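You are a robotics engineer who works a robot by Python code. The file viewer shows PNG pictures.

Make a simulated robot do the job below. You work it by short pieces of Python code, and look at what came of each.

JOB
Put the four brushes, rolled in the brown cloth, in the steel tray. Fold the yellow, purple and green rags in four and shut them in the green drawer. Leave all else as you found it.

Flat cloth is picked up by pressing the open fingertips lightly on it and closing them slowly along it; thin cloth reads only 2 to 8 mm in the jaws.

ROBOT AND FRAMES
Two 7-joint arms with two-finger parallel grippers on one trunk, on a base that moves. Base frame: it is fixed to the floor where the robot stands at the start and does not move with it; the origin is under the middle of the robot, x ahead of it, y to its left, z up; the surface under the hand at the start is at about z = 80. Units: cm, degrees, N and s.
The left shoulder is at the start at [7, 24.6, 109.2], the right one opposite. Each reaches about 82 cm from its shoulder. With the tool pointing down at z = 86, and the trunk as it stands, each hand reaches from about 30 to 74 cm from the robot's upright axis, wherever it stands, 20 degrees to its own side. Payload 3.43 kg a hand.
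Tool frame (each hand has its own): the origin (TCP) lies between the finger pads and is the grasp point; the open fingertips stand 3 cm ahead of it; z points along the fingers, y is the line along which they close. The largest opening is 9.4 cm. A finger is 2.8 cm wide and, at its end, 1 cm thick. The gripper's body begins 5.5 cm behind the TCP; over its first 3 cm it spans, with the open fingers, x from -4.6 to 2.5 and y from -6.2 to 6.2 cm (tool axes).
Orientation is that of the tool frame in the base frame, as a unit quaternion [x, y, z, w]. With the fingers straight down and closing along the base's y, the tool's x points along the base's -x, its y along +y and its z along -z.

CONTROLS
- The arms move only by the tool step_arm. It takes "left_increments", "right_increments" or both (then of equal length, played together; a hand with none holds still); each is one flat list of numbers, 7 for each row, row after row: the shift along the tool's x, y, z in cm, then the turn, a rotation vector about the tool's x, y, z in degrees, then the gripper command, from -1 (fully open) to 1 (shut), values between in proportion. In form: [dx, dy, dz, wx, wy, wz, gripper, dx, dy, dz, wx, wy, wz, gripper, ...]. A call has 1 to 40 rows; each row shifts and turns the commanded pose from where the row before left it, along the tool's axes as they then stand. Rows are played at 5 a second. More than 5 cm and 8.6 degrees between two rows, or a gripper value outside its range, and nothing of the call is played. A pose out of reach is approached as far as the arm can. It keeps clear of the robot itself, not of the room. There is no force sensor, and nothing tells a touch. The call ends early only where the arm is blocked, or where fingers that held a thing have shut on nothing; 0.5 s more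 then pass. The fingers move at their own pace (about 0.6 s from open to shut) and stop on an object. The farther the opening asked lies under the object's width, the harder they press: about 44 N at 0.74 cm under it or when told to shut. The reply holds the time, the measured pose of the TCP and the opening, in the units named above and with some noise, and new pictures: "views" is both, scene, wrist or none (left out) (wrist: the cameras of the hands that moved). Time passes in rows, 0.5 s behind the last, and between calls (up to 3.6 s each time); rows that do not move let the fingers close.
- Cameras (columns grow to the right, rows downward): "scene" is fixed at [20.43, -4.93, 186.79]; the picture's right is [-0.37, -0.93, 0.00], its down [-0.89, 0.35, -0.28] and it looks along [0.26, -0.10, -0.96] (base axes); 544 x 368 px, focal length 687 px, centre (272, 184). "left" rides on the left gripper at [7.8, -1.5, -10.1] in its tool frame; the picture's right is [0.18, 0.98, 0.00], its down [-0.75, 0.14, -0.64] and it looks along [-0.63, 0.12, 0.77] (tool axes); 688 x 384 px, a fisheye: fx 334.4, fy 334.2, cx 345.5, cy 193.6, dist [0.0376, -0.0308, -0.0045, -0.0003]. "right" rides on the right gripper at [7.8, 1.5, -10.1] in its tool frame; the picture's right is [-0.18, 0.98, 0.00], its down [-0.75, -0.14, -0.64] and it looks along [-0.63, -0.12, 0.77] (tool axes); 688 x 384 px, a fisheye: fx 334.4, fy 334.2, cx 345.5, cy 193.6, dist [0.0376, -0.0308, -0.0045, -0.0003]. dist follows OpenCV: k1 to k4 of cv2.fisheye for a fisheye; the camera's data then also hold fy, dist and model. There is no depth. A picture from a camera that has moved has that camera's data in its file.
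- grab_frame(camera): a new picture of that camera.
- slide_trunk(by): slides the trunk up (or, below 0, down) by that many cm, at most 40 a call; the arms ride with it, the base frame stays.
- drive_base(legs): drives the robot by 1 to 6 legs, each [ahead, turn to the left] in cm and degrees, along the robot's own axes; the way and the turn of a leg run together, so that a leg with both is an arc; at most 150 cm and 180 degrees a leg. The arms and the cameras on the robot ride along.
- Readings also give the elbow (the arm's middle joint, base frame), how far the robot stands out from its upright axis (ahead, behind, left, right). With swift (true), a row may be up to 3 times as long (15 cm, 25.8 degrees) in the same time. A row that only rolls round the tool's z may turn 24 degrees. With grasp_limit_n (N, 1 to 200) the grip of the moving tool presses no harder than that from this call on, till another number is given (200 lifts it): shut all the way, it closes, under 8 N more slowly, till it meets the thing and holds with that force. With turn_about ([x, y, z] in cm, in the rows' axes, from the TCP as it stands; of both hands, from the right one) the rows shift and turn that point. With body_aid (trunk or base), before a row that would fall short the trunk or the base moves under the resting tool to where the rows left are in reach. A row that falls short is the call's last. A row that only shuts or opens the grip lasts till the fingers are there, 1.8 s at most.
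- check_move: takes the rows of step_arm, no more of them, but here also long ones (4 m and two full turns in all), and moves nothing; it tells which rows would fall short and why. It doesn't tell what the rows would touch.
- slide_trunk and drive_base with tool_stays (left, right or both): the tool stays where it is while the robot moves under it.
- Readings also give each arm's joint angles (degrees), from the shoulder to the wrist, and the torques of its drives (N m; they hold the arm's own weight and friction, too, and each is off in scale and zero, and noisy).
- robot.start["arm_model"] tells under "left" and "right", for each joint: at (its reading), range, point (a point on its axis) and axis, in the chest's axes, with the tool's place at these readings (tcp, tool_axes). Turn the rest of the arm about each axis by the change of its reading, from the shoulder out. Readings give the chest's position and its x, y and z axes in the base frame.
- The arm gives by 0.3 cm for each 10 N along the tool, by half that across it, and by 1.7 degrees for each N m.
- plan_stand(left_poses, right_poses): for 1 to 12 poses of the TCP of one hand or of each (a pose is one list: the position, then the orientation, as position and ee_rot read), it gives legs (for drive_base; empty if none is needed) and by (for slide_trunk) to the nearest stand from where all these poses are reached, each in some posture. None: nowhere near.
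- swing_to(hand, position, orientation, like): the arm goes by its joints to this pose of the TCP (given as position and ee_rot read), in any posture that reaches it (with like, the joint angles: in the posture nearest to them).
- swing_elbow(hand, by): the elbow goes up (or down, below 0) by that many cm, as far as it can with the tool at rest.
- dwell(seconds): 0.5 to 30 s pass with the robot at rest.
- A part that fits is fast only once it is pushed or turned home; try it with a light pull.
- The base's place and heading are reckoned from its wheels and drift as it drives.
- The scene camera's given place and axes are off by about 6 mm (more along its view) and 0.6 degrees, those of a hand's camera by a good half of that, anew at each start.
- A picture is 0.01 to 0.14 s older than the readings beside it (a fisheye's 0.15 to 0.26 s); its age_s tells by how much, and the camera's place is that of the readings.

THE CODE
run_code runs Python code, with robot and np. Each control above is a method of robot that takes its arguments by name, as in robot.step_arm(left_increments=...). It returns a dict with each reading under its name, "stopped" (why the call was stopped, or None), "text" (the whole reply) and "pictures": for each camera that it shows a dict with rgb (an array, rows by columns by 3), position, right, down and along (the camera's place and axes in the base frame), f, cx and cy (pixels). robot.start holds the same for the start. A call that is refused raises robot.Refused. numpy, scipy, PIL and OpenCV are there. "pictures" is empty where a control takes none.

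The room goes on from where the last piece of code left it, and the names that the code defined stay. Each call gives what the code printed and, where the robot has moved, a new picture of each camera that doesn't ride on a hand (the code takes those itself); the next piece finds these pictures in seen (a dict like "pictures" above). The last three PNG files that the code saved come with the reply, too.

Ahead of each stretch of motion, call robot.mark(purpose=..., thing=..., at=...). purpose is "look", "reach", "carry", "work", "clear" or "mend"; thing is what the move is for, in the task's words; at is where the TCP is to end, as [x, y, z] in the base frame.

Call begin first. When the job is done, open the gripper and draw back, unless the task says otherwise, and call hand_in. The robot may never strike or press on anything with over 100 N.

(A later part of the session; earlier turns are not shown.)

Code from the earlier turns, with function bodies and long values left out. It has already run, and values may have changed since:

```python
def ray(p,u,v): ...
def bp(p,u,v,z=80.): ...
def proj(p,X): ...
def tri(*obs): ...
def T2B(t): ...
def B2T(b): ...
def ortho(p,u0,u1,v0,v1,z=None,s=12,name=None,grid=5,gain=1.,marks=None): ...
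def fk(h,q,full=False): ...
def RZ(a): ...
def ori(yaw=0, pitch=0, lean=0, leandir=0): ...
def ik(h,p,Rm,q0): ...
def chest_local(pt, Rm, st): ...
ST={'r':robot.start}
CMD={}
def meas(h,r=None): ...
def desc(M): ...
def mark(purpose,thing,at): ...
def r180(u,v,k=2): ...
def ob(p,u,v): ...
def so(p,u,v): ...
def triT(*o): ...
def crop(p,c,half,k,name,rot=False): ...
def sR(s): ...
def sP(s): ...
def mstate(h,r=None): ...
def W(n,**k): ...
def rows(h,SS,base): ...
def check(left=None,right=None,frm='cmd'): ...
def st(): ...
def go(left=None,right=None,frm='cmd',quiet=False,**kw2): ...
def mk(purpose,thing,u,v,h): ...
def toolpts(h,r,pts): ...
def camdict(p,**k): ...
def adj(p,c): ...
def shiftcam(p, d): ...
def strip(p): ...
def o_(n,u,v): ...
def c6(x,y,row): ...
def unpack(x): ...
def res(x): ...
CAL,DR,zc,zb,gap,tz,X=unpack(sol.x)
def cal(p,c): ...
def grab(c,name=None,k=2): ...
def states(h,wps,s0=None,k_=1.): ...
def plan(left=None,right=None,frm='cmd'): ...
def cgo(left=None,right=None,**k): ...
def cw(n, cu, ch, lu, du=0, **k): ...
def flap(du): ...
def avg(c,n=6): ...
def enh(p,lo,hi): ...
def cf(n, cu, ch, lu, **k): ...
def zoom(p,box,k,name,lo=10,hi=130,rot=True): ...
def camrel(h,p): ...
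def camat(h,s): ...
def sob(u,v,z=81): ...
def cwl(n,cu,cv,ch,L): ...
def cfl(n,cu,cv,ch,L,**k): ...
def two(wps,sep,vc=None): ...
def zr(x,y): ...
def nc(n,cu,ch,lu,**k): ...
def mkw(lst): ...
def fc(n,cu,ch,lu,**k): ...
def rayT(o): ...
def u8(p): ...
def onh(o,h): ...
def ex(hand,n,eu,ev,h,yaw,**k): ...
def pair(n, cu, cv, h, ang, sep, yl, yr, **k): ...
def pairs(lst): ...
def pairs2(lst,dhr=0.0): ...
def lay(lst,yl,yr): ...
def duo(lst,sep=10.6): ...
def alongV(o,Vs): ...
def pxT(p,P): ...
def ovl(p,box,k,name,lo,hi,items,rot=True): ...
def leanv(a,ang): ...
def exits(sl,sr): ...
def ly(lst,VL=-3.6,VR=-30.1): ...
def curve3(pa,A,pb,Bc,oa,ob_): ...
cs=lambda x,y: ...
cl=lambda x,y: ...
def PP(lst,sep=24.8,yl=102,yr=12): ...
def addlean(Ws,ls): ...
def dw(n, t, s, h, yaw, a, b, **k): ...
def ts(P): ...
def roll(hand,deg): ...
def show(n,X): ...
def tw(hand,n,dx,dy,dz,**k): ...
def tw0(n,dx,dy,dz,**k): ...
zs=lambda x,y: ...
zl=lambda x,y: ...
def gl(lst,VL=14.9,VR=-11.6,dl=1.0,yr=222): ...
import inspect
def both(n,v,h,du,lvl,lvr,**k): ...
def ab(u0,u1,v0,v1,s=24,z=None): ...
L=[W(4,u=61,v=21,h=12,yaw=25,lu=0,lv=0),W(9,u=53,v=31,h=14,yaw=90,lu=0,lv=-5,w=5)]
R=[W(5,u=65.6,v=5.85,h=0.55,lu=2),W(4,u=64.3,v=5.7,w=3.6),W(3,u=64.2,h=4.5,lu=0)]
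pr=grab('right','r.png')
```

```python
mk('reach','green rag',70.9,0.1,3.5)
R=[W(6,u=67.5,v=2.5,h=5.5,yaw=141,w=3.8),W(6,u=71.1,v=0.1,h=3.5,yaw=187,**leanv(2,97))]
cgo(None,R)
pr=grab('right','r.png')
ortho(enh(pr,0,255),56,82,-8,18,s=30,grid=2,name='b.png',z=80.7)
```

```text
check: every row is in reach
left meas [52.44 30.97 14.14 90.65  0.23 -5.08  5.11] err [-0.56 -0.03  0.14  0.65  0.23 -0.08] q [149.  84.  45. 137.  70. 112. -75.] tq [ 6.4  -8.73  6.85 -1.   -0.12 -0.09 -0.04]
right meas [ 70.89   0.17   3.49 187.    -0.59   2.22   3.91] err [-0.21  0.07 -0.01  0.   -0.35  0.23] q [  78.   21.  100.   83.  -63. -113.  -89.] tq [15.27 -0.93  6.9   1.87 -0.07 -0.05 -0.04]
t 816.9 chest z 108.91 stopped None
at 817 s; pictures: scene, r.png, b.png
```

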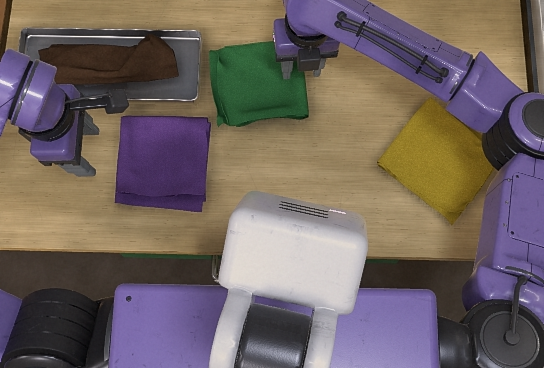

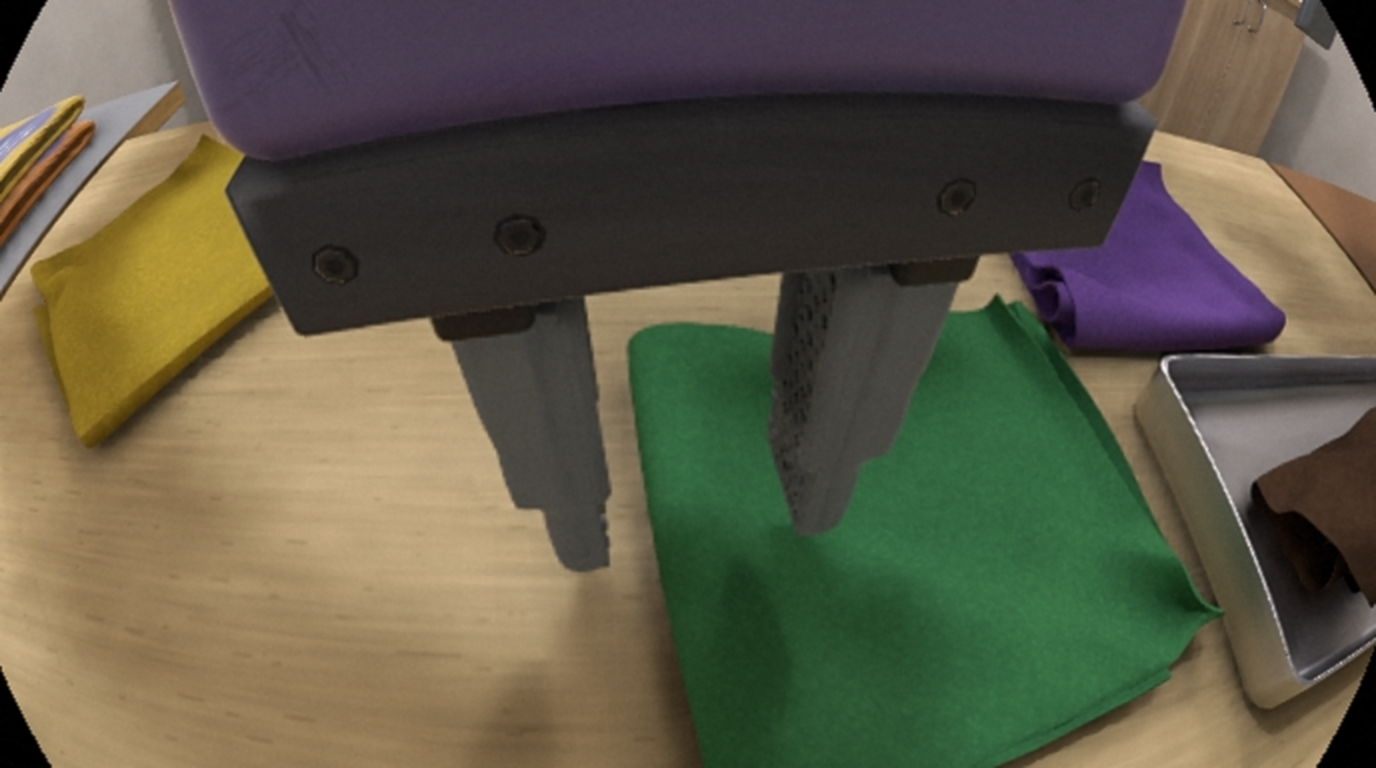

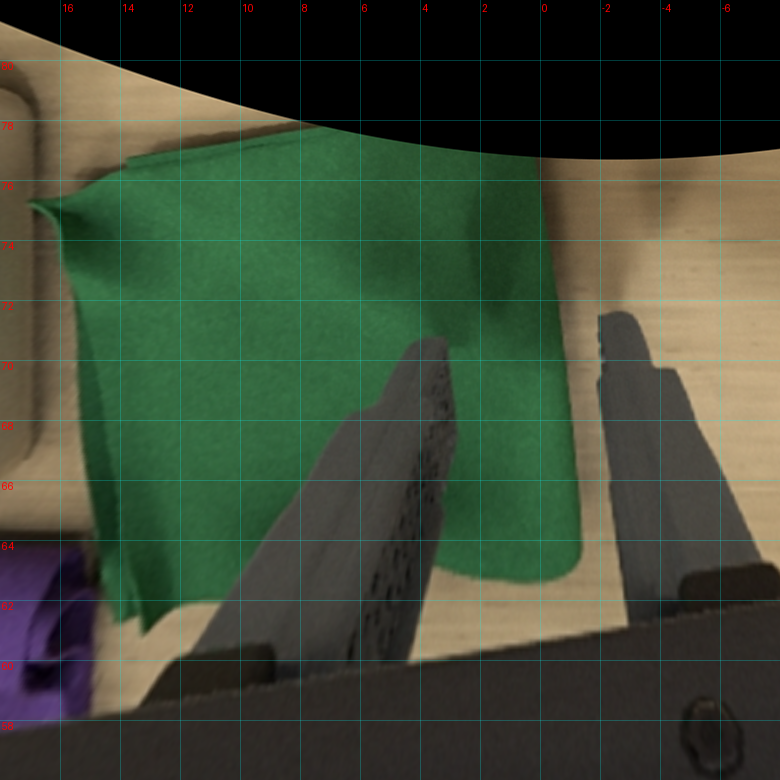

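```python
mk('reach','green rag',70.9,1.9,0.1)
R=[W(4,u=71.1,v=0.35,h=0.15),W(1),W(7,u=70.92,v=1.85,h=0.1,w=0),W(2)]
cgo(None,R,grasp_limit_n=15)
pr=grab('right','r0.png')
mk('carry','green rag',70.5,4,9)
cgo(None,[W(6,u=70.6,v=3.5,h=8,lu=0,lv=0)])
pr=grab('right','r.png')
```

```text
check: every row is in reach
left meas [52.42 30.97 14.15 90.65  0.23 -5.08  5.11] err [-0.58 -0.03  0.15  0.65  0.23 -0.08] q [149.  84.  45. 137.  70. 112. -75.] tq [ 6.25 -8.42  6.9  -1.11 -0.07 -0.08 -0.01]
right meas [ 70.7    1.91   0.2  186.89  -0.45   2.13   0.46] err [-0.22  0.06  0.1  -0.11 -0.2   0.15] q [  75.   18.   99.   80.  -68. -109.  -90.] tq [14.39 -1.72  5.72  2.62  0.1  -0.03  0.02]
t 821.3 chest z 109.0 stopped None
check: every row is in reach
left meas [52.46 30.98 14.15 90.65  0.23 -5.08  5.11] err [-0.54 -0.02  0.15  0.65  0.23 -0.08] q [149.  84.  45. 137.  70. 112. -75.] tq [ 6.05 -7.78  6.65 -0.65 -0.15 -0.15 -0.01]
right meas [ 70.36   3.52   8.01 187.02  -0.11  -0.03   0.44] err [-0.24  0.02  0.01  0.02 -0.11 -0.03] q [  85.   14.   99.   80.  -56. -119.  -82.] tq [15.37 -1.75  6.99  1.66 -0.13 -0.26  0.01]
t 823.2 chest z 108.95 stopped None
at 823 s; pictures: scene, r0.png, r.png
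```

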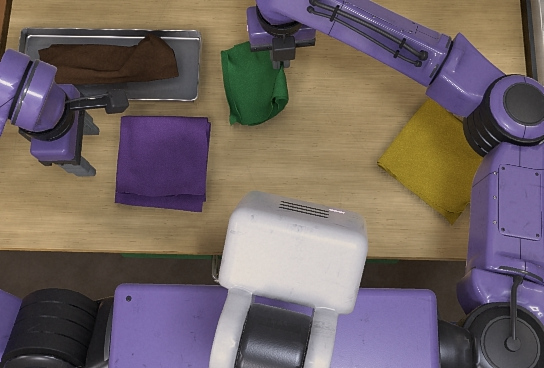

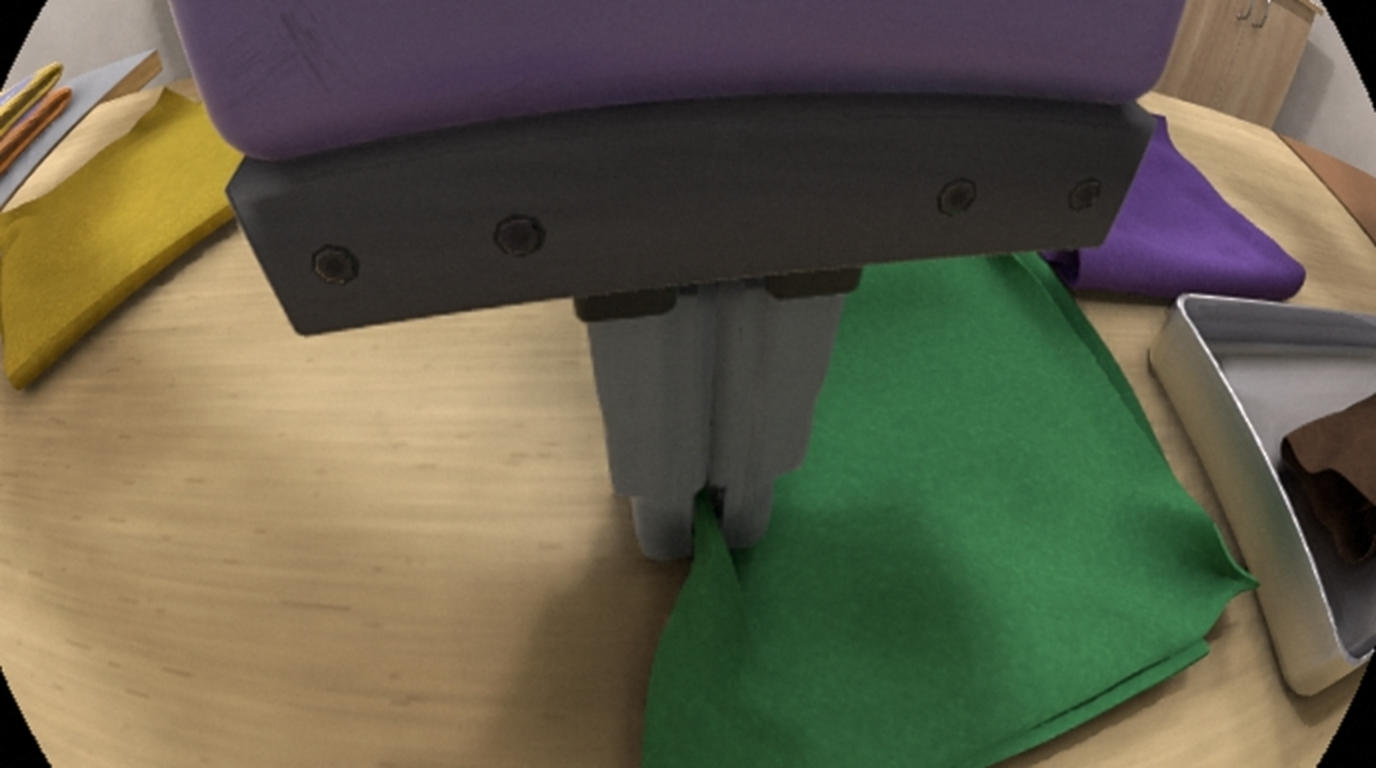

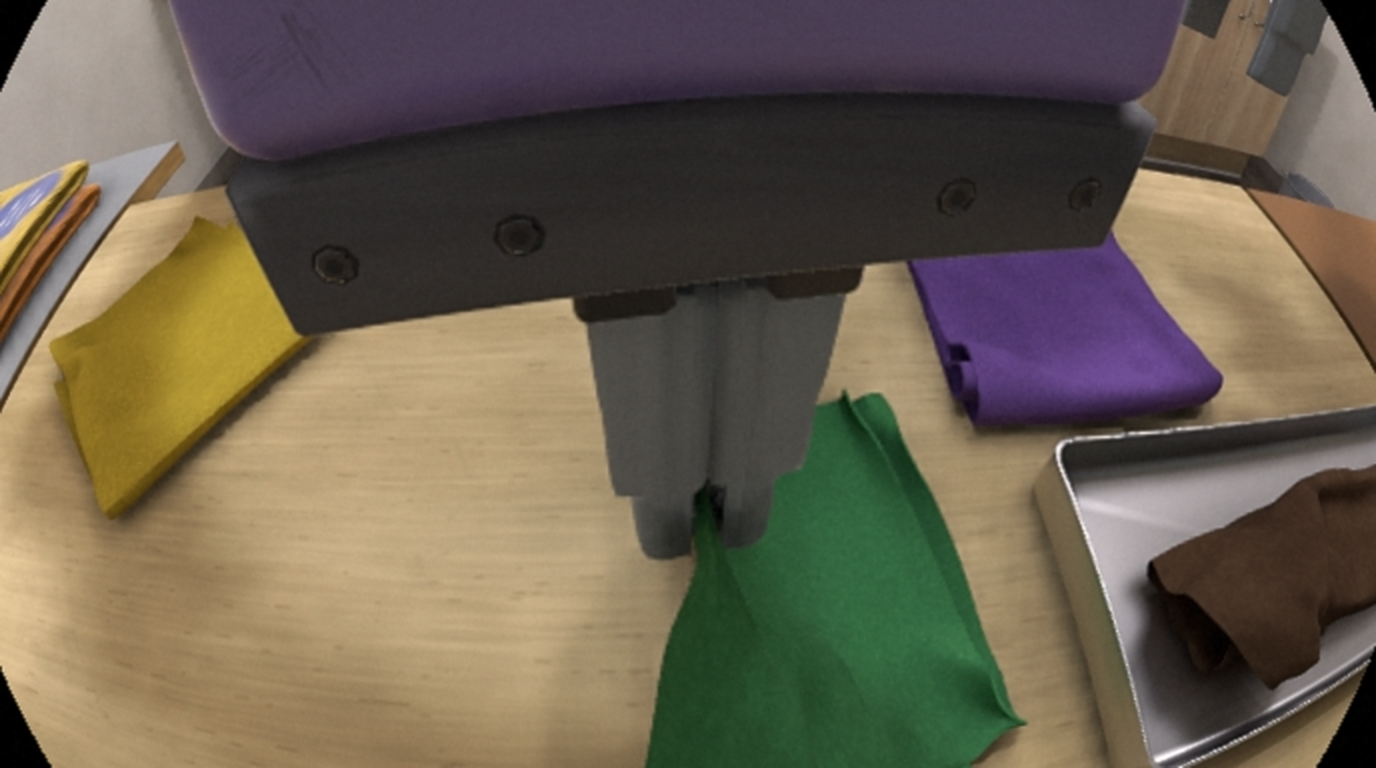

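```python
mk('carry','green rag',62,-14,19)
R=[W(5,u=70,v=4,h=17,yaw=180),W(12,u=61,v=-15,h=19,yaw=90)]
cgo(None,R)
pr=grab('right','r.png')
print(ST['r'].keys())
print(CAL,DR)
```

```text
check: every row is in reach
left meas [52.43 30.96 14.15 90.65  0.23 -5.08  5.11] err [-0.57 -0.04  0.15  0.65  0.23 -0.08] q [149.  84.  45. 137.  70. 112. -75.] tq [ 6.49 -8.95  7.03 -0.83 -0.14 -0.06 -0.01]
right meas [ 60.88 -15.    19.02  90.33  -0.1    0.06   0.42] err [-0.12 -0.    0.02  0.33 -0.1   0.06] q [ 120.   54.   78.  116.  -32. -114.    8.] tq [11.58 -2.4   6.05 -1.7   0.06 -0.26  0.07]
t 827.9 chest z 109.01 stopped None
dict_keys(['stopped', 'text', 'clock', 'left_position', 'left_ee_rot', 'left_width', 'left_joint angles', 'left_joint torques', 'left_elbow', 'right_position', 'right_ee_rot', 'right_width', 'right_joint angles', 'right_joint torques', 'right_elbow', "right joints allow a turn about the tool's z of", 'trunk travel left (down, up)', 'robot x, y, heading', 'stands out', 'chest position', 'chest axes', 'pictures'])
{'scene': array([-0.08, -0.11, -1.03, -0.09, -0.21,  0.47]), 'left': array([-0.21, -0.16,  0.52, -0.25,  0.07,  0.22]), 'right': array([ 0.26,  0.2 , -0.07, -0.12, -0.13, -0.37])} [ 0.22 -0.19 -0.15]
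at 828 s; pictures: scene, r.png
```

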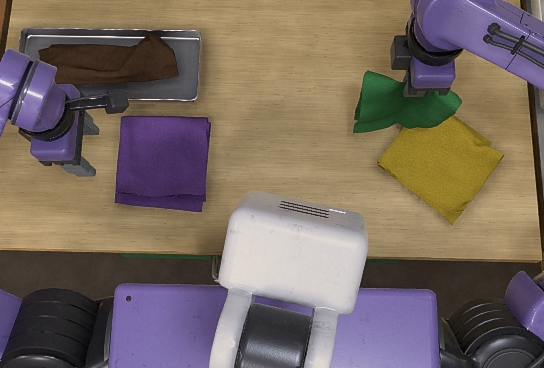

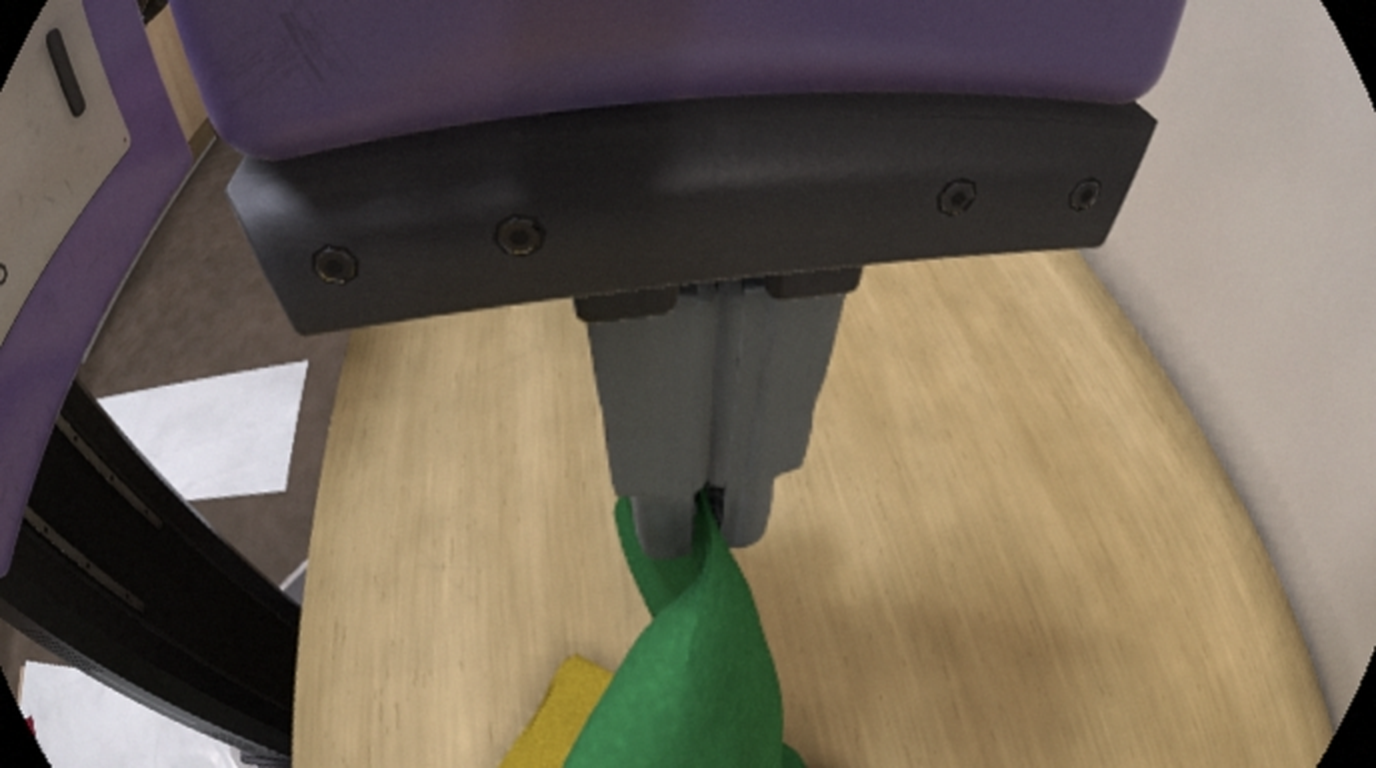

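```python
ps_before=avg('scene',4)
print(ST['r']['robot x, y, heading'],ST['r']['stands out'])
mk('carry','green rag',38,-15,19)
r=robot.drive_base(legs=[[-23,0]]); ST['r']=r
print(r['stopped'],r['robot x, y, heading'])
for h in CMD:
    w=CMD[h][6]; CMD[h]=mstate(h); CMD[h][6]=w
st()
ps=avg('scene',4)
ortho(enh(ps,0,255),15,70,-42,55,s=12,grid=5,name='o.png')
pl=grab('left','l.png');pr=grab('right','r.png')
```

```text
[17.98, -3.34, -22.7] [49.0, 27.0, 60.0, 53.0]
None [-3.7, 5.71, -23.0]
left meas [29.46 30.92 14.18 90.55  0.03 -4.96  5.11] err [0. 0. 0. 0. 0. 0.] q [149.  85.  45. 138.  69. 113. -75.] tq [ 6.75 -7.59  6.68 -0.92 -0.18  0.01 -0.04]
right meas [ 37.8  -15.05  18.98  90.33  -0.35   0.09   0.42] err [0. 0. 0. 0. 0. 0.] q [ 120.   54.   78.  116.  -31. -114.    8.] tq [11.62 -3.2   6.33 -1.57  0.06 -0.19  0.07]
t 831.2 chest z 109.09 stopped None
at 834 s; pictures: scene, o.png, l.png, r.png
```

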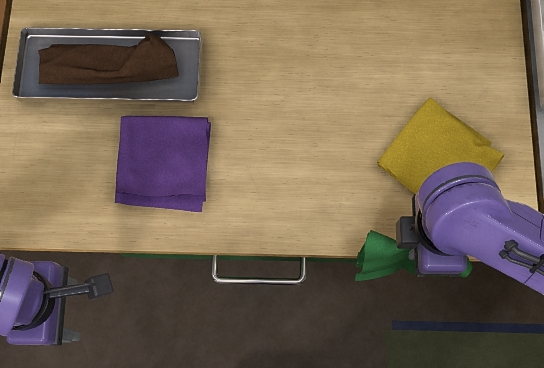

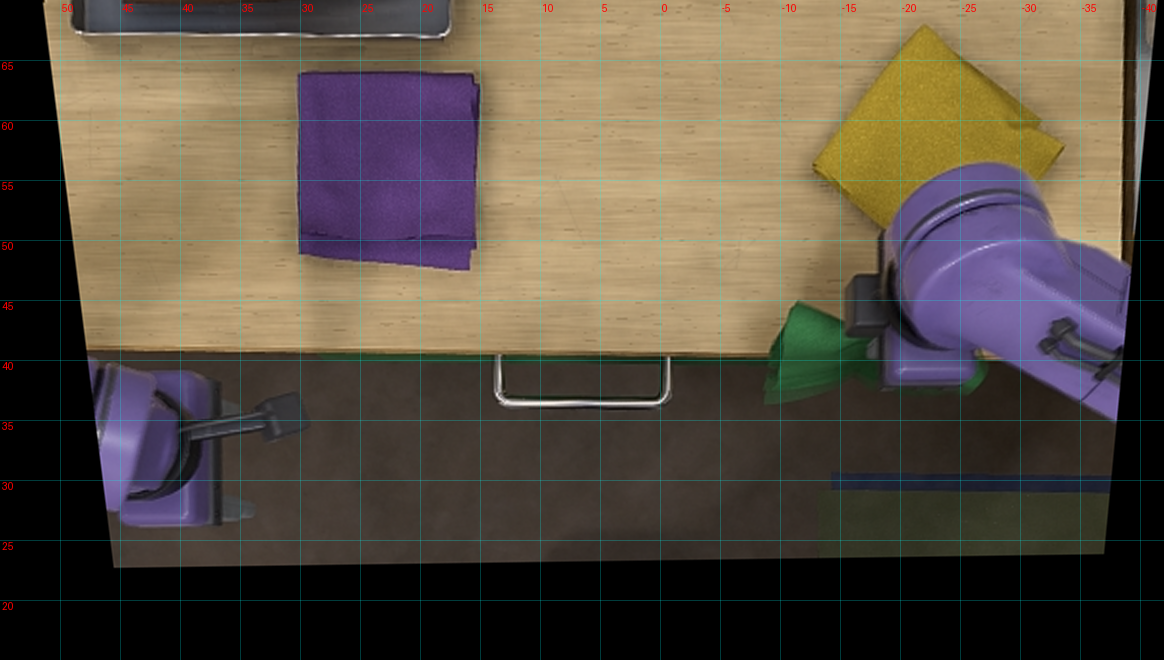

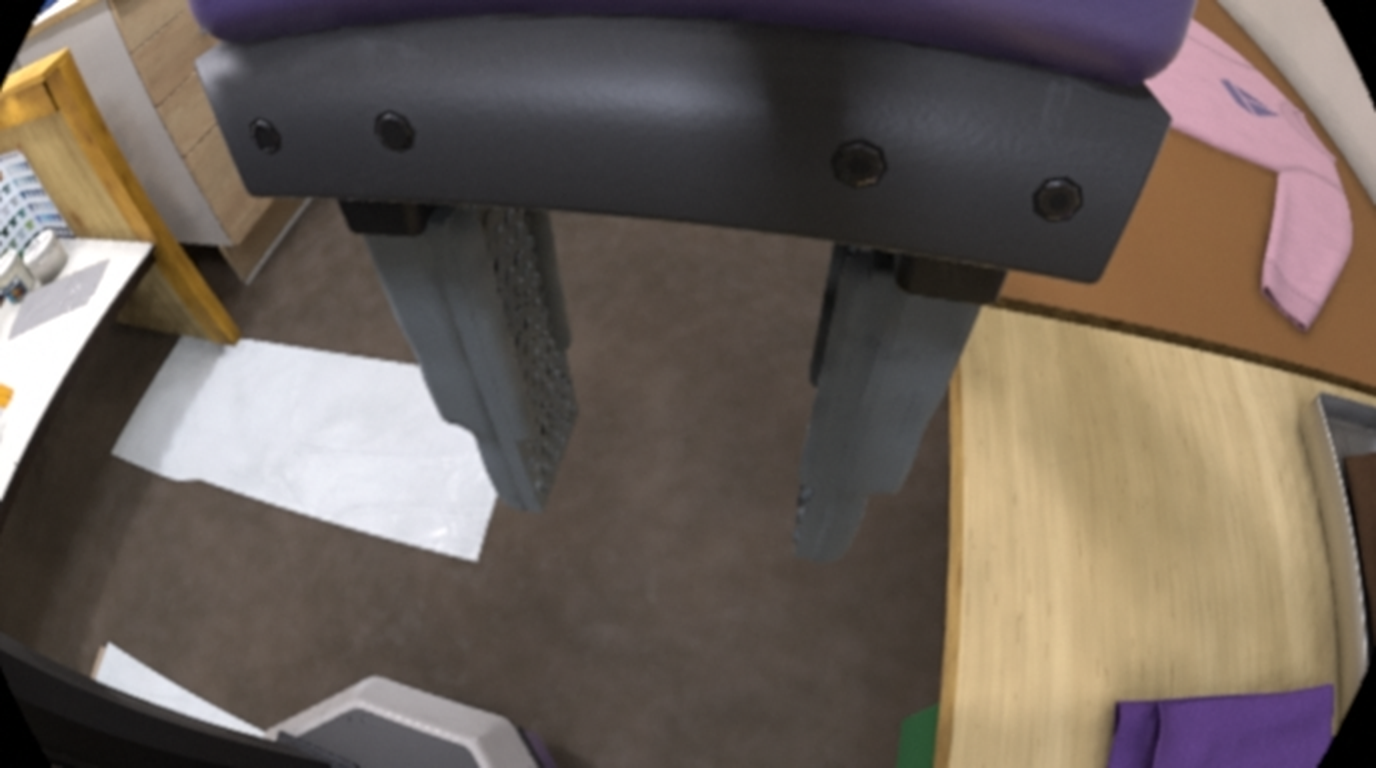

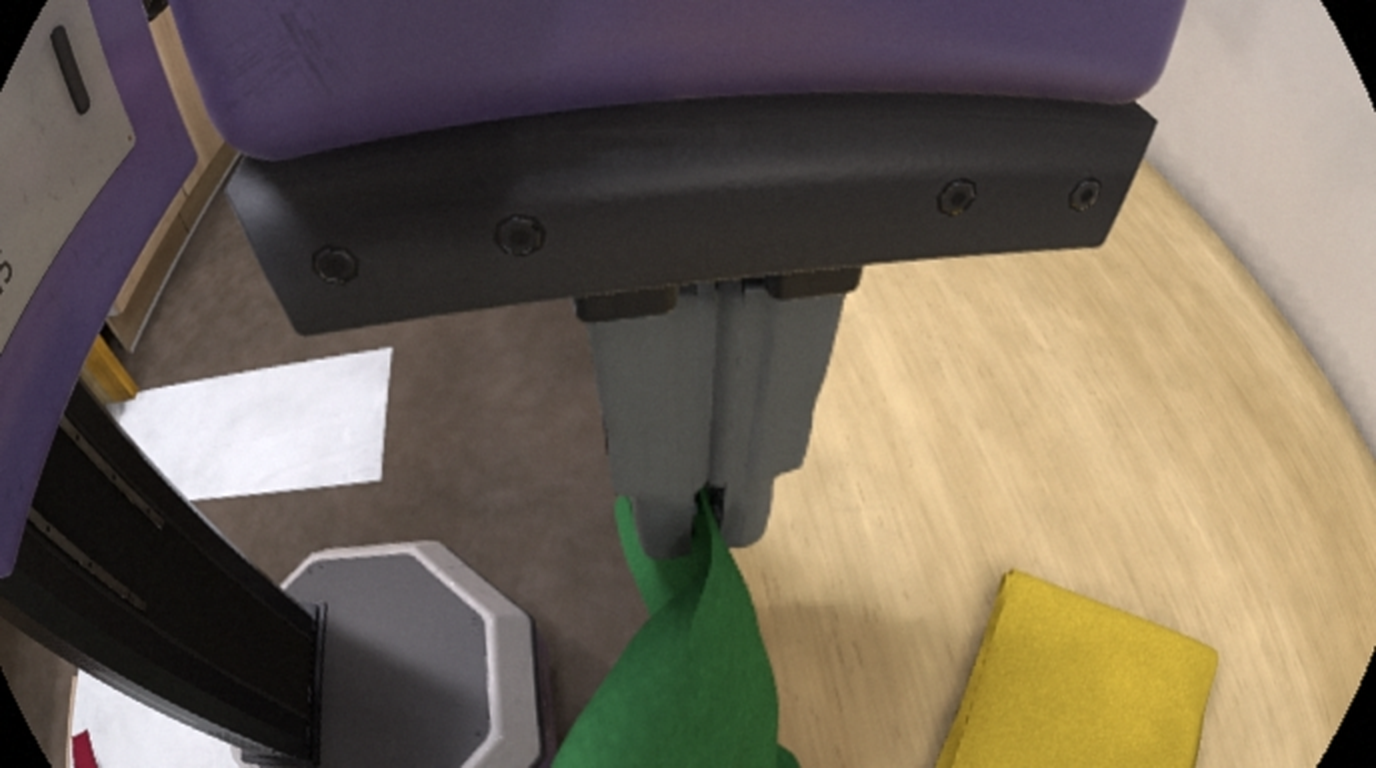

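```python
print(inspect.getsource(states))
CMD['left']=np.array([29.8,30.92,14.1,90,0,-5,5.0])
mk('reach','green drawer',32,6,-1)
L=[W(5,u=30,v=17,h=8,lu=15,lv=-3),W(5,u=32,v=6,h=-1,lu=28,lv=0,w=3.5)]
cgo(L,None)
pl=grab('left','l.png'); ps=avg('scene',3)
```

```text
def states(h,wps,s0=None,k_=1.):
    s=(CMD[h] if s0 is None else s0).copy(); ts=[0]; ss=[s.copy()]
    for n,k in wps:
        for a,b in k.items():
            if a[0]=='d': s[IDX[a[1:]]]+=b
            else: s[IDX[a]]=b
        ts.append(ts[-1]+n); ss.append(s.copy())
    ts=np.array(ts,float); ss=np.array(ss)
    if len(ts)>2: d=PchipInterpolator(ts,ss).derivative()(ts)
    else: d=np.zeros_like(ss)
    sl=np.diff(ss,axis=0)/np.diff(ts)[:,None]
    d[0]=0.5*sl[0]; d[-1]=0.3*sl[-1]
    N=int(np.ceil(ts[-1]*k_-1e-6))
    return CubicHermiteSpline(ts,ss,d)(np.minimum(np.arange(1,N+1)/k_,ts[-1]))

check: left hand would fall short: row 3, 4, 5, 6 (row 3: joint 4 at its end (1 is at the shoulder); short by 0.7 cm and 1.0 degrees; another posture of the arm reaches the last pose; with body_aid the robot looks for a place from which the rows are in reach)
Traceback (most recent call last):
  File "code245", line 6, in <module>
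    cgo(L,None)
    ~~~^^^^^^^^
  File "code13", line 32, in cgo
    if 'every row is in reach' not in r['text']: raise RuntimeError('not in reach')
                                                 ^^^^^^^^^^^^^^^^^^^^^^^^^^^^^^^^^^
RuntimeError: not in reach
at 834 s; pictures: scene
```

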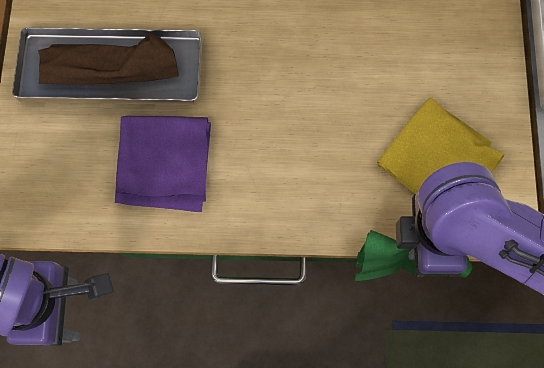

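```python
L=[W(5,u=33,v=16,h=7,lu=5,lv=0),W(5,u=33,v=6,h=-1,lu=25,lv=0,w=3.5)]
check(L,None)
def longcheck(hand,sl):
    S=np.array(sl,float); rw=rows(hand,S,(sP(CMD[hand]),sR(CMD[hand])))
    r=robot.check_move(**{hand+'_increments':[float(x) for x in rw.ravel()]}); print(r['text'])
base=[[33,16,7,90,5,0,3.5],[33,6,-1,90,25,0,3.5],[38,6,-9,90,25,0,3.5]]
for lv in (0,-20,-35):
  for lue in (25,10,0):
    print(lv,lue,end=': ')
    longcheck('left',base+[[u,6,-9,90,25+(lue-25)*(38-u)/24,lv*(38-u)/24,3.5] for u in (34,30,26,22,18,16,14)])
```

```text
check: every row is in reach
0 25: left hand would fall short: row 8, 9, 10 (row 8: the arm would meet the robot's body; short by 3.8 cm and 0.0 degrees; the last pose is in reach with the trunk moved by 5.0 cm; with body_aid the robot looks for a place from which the rows are in reach)
0 10: left hand would fall short: row 8, 9, 10 (row 8: the arm would meet the robot's body; short by 0.4 cm and 0.0 degrees; the last pose is in reach with the trunk moved by 5.0 cm; with body_aid the robot looks for a place from which the rows are in reach)
0 0: every row is in reach
-20 25: left hand would fall short: row 8, 9, 10 (row 8: the arm would meet the robot's body; short by 3.2 cm and 3.0 degrees; the last pose is in reach with the trunk moved by 5.0 cm; with body_aid the robot looks for a place from which the rows are in reach)
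-20 10: left hand would fall short: row 9, 10 (row 9: the arm would meet the robot's body; short by 1.7 cm and 2.0 degrees; the last pose is in reach with the trunk moved by 5.0 cm; with body_aid the robot looks for a place from which the rows are in reach)
-20 0: every row is in reach
-35 25: left hand would fall short: row 8, 9, 10 (row 8: the arm would meet the robot's body; short by 2.6 cm and 4.0 degrees; the last pose is in reach with the trunk moved by 5.0 cm; with body_aid the robot looks for a place from which the rows are in reach)
-35 10: left hand would fall short: row 9, 10 (row 9: joint 4 at its end (1 is at the shoulder); short by 1.9 cm and 3.0 degrees; the last pose is in reach with the trunk moved by 5.0 cm; with body_aid the robot looks for a place from which the rows are in reach)
-35 0: every row is in reach
at 834 s; pictures: scene
```

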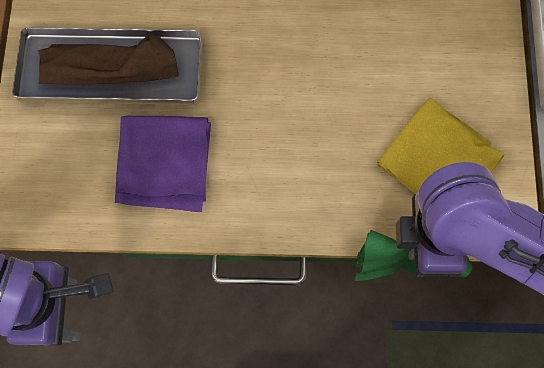

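```python
mk('reach','green drawer',33,6,-1)
cgo(L,None)
pl=grab('left','l.png'); ps=avg('scene',3)
ortho(enh(ps,0,255),20,50,-20,32,s=20,grid=2,name='o.png',z=72)
```

```text
check: every row is in reach
left meas [32.86  6.1  -0.87 90.79 25.15  0.24  3.41] err [-0.14  0.1   0.13  0.79  0.15  0.24] q [114.  13.  55. 129.  44.  76.  12.] tq [10.25  2.76  6.15 -0.35 -0.59 -0.04  0.  ]
right meas [ 37.72 -14.95  19.04  90.33  -0.19   0.13   0.42] err [-0.07  0.1   0.06  0.    0.16  0.03] q [ 120.   54.   78.  116.  -31. -114.    8.] tq [11.18 -2.78  5.99 -2.21 -0.03 -0.13  0.02]
t 837.7 chest z 109.09 stopped None
at 838 s; pictures: scene, l.png, o.png
```

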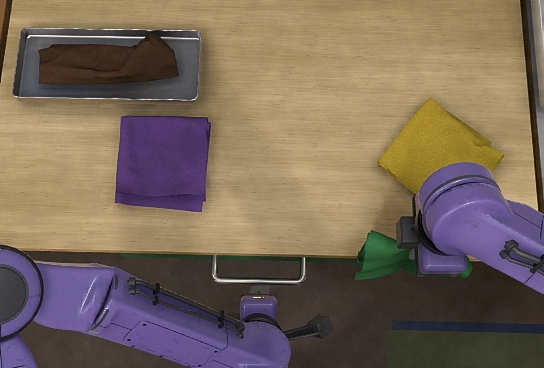

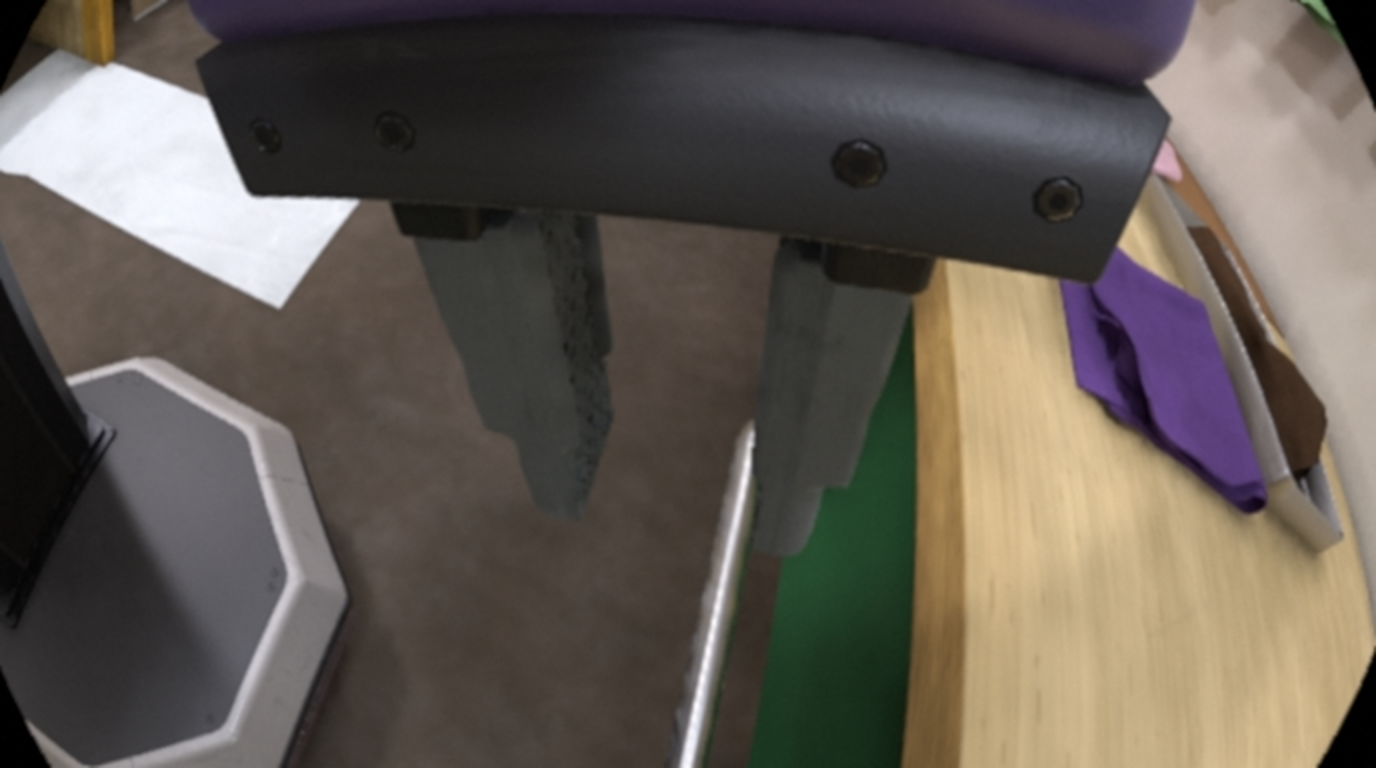

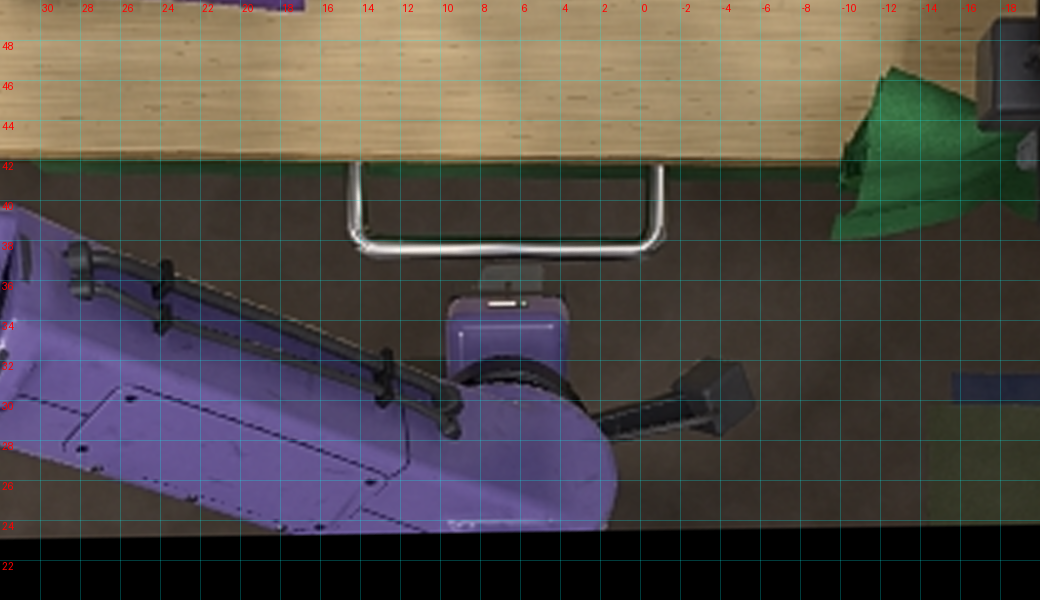

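```python
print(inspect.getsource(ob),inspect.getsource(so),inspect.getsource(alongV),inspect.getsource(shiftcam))
def uz(o):
    a=B2T(bp(*o,80.0)); b=B2T(bp(*o,60.0)); return a,b
print('table edge by left',[onh(ob(pl,*q),0) for q in [(946,270),(963,480),(962,750)]])
print('purple corner by left',onh(ob(pl,1078,385),0.2))
for nm,qs in dict(bar=[(745,450),(718,600),(687,760)],bottom=[(778,570),(752,760)],under=[(915,330),(914,550),(903,760)]).items():
    for q in qs:
        print(nm,[onh(ob(pl,*q),h) for h in(-3,-6,-8,-10,-14)])
zoom(ps,(400,480,640,600),5,'z.png',0,255,False)
```

```text
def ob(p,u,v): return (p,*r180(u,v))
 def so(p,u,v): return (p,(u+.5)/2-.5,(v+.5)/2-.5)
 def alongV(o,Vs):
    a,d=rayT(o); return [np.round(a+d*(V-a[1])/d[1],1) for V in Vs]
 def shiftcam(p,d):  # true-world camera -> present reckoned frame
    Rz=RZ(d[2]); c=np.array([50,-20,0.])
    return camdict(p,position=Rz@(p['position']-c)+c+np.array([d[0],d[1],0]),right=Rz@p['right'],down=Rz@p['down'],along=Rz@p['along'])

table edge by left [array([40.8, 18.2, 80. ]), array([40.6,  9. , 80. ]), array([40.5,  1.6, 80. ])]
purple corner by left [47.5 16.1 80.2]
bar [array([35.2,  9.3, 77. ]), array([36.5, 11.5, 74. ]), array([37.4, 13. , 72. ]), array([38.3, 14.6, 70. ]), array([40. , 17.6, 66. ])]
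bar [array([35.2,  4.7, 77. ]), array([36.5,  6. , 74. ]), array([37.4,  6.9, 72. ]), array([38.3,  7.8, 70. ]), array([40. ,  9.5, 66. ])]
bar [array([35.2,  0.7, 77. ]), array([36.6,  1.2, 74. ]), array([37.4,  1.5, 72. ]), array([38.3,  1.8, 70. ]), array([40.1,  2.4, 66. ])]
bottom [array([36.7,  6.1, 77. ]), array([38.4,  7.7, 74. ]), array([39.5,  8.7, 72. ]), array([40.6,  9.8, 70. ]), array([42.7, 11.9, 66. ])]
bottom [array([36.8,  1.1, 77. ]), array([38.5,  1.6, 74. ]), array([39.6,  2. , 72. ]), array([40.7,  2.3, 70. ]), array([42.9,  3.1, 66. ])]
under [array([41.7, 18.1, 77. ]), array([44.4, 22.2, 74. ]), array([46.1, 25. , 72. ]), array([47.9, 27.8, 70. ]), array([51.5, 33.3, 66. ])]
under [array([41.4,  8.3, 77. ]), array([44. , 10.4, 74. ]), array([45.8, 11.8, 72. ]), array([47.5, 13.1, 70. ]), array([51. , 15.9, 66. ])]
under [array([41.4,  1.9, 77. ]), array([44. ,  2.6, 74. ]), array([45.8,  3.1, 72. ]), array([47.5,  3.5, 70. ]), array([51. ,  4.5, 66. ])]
at 838 s; pictures: z.png
```

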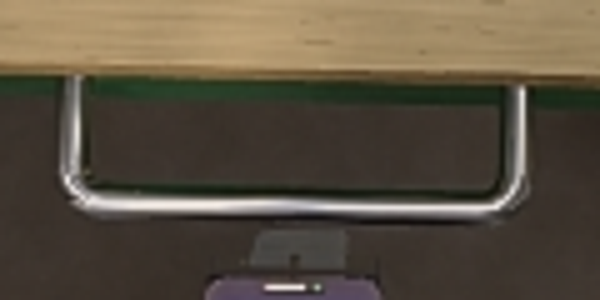

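```python
BU,BH,BV=37.55,-8.0,6.7
def hb(n,bu,lu,dep=1.8,**k):
    a=np.radians(lu); return W(n,u=bu+dep*np.sin(a),h=BH-dep*np.cos(a),lu=lu,**k)
mk('reach','green drawer',BU,BV,BH)
cgo([hb(4,BU,35,-3,v=BV,w=3.2),hb(4,BU,35)],None)
pl=grab('left','l.png')
for q in [BU]:
    print(pxT(pl,[BU,BV,72]) if True else 0)
```

```text
check: every row is in reach
left meas [38.38  6.86 -9.41 90.71 35.11  0.49  3.41] err [-0.21  0.16  0.06  0.71  0.11  0.49] q [103.   5.  43. 117.  22.  75.  24.] tq [11.06  1.51  5.75  0.31 -0.61  0.21  0.  ]
right meas [ 37.72 -14.95  19.04  90.33  -0.19   0.13   0.42] err [-0.07  0.1   0.06  0.    0.16  0.03] q [ 120.   54.   78.  116.  -31. -114.    8.] tq [11.02 -2.98  6.07 -1.87 -0.02 -0.21  0.  ]
t 840.2 chest z 109.09 stopped None
[345.42 159.65]
at 840 s; pictures: scene, l.png
```

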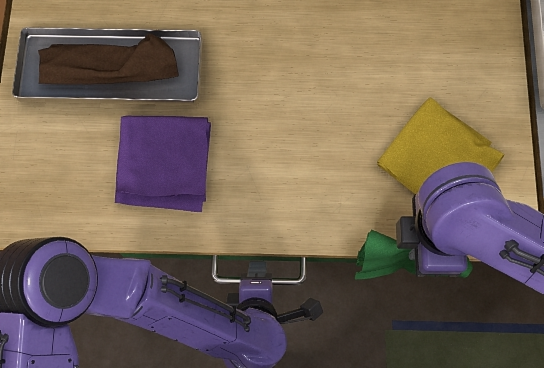

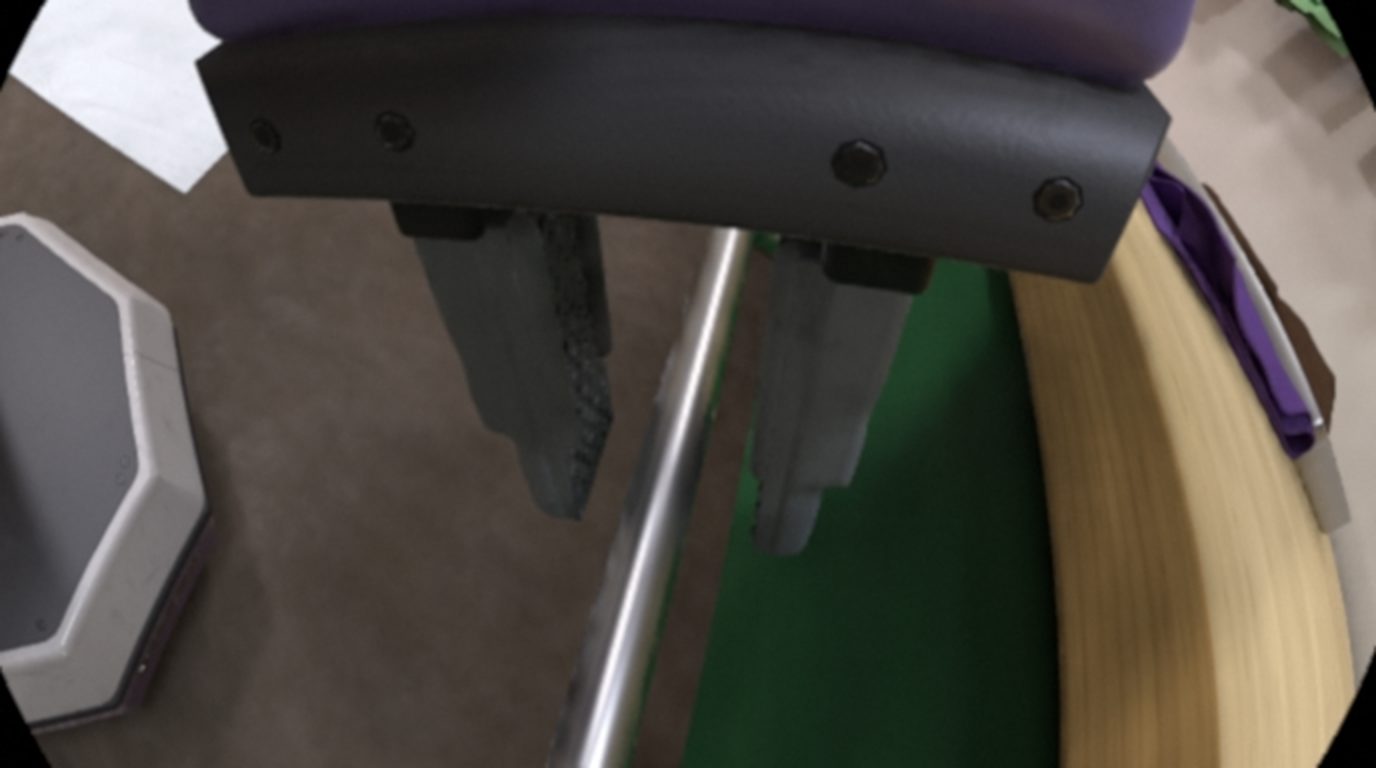

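```python
mk('work','green drawer',24,BV,BH)
cgo([W(4,w=0),W(1)],None,grasp_limit_n=30)
cgo([hb(3,BU-2,33),hb(8,BU-14,15,v=BV+0.1)],None)
pl=grab('left','l.png');pr=grab('right','r.png')
```

```text
check: every row is in reach
left meas [38.42  6.87 -9.29 90.34 35.2   0.47  1.18] err [-0.17  0.17  0.18  0.34  0.2   0.47] q [103.   5.  43. 117.  22.  74.  23.] tq [10.42  1.31  5.5   0.5  -0.24  0.04  0.06]
right meas [ 37.72 -14.95  19.04  90.33  -0.19   0.13   0.42] err [-0.08  0.09  0.06  0.    0.16  0.03] q [ 120.   54.   78.  116.  -31. -114.    8.] tq [11.33 -2.95  6.02 -2.01 -0.02 -0.19  0.02]
t 842.0 chest z 109.09 stopped None
check: every row is in reach
left meas [23.97  6.94 -9.54 90.2  15.72  0.21  1.18] err [-0.04  0.14  0.2   0.2   0.72  0.21] q [101.   7.  49. 130.  35.  75.  22.] tq [ 7.21 -0.4   6.01  1.73  0.09 -0.66  0.13]
right meas [ 37.73 -14.94  19.04  90.33  -0.16  -0.03   0.42] err [-0.07  0.11  0.06 -0.    0.19 -0.13] q [ 120.   54.   78.  116.  -31. -114.    8.] tq [11.02 -2.93  6.05 -1.91 -0.02 -0.21  0.  ]
t 844.8 chest z 109.09 stopped None
at 845 s; pictures: scene, l.png, r.png
```

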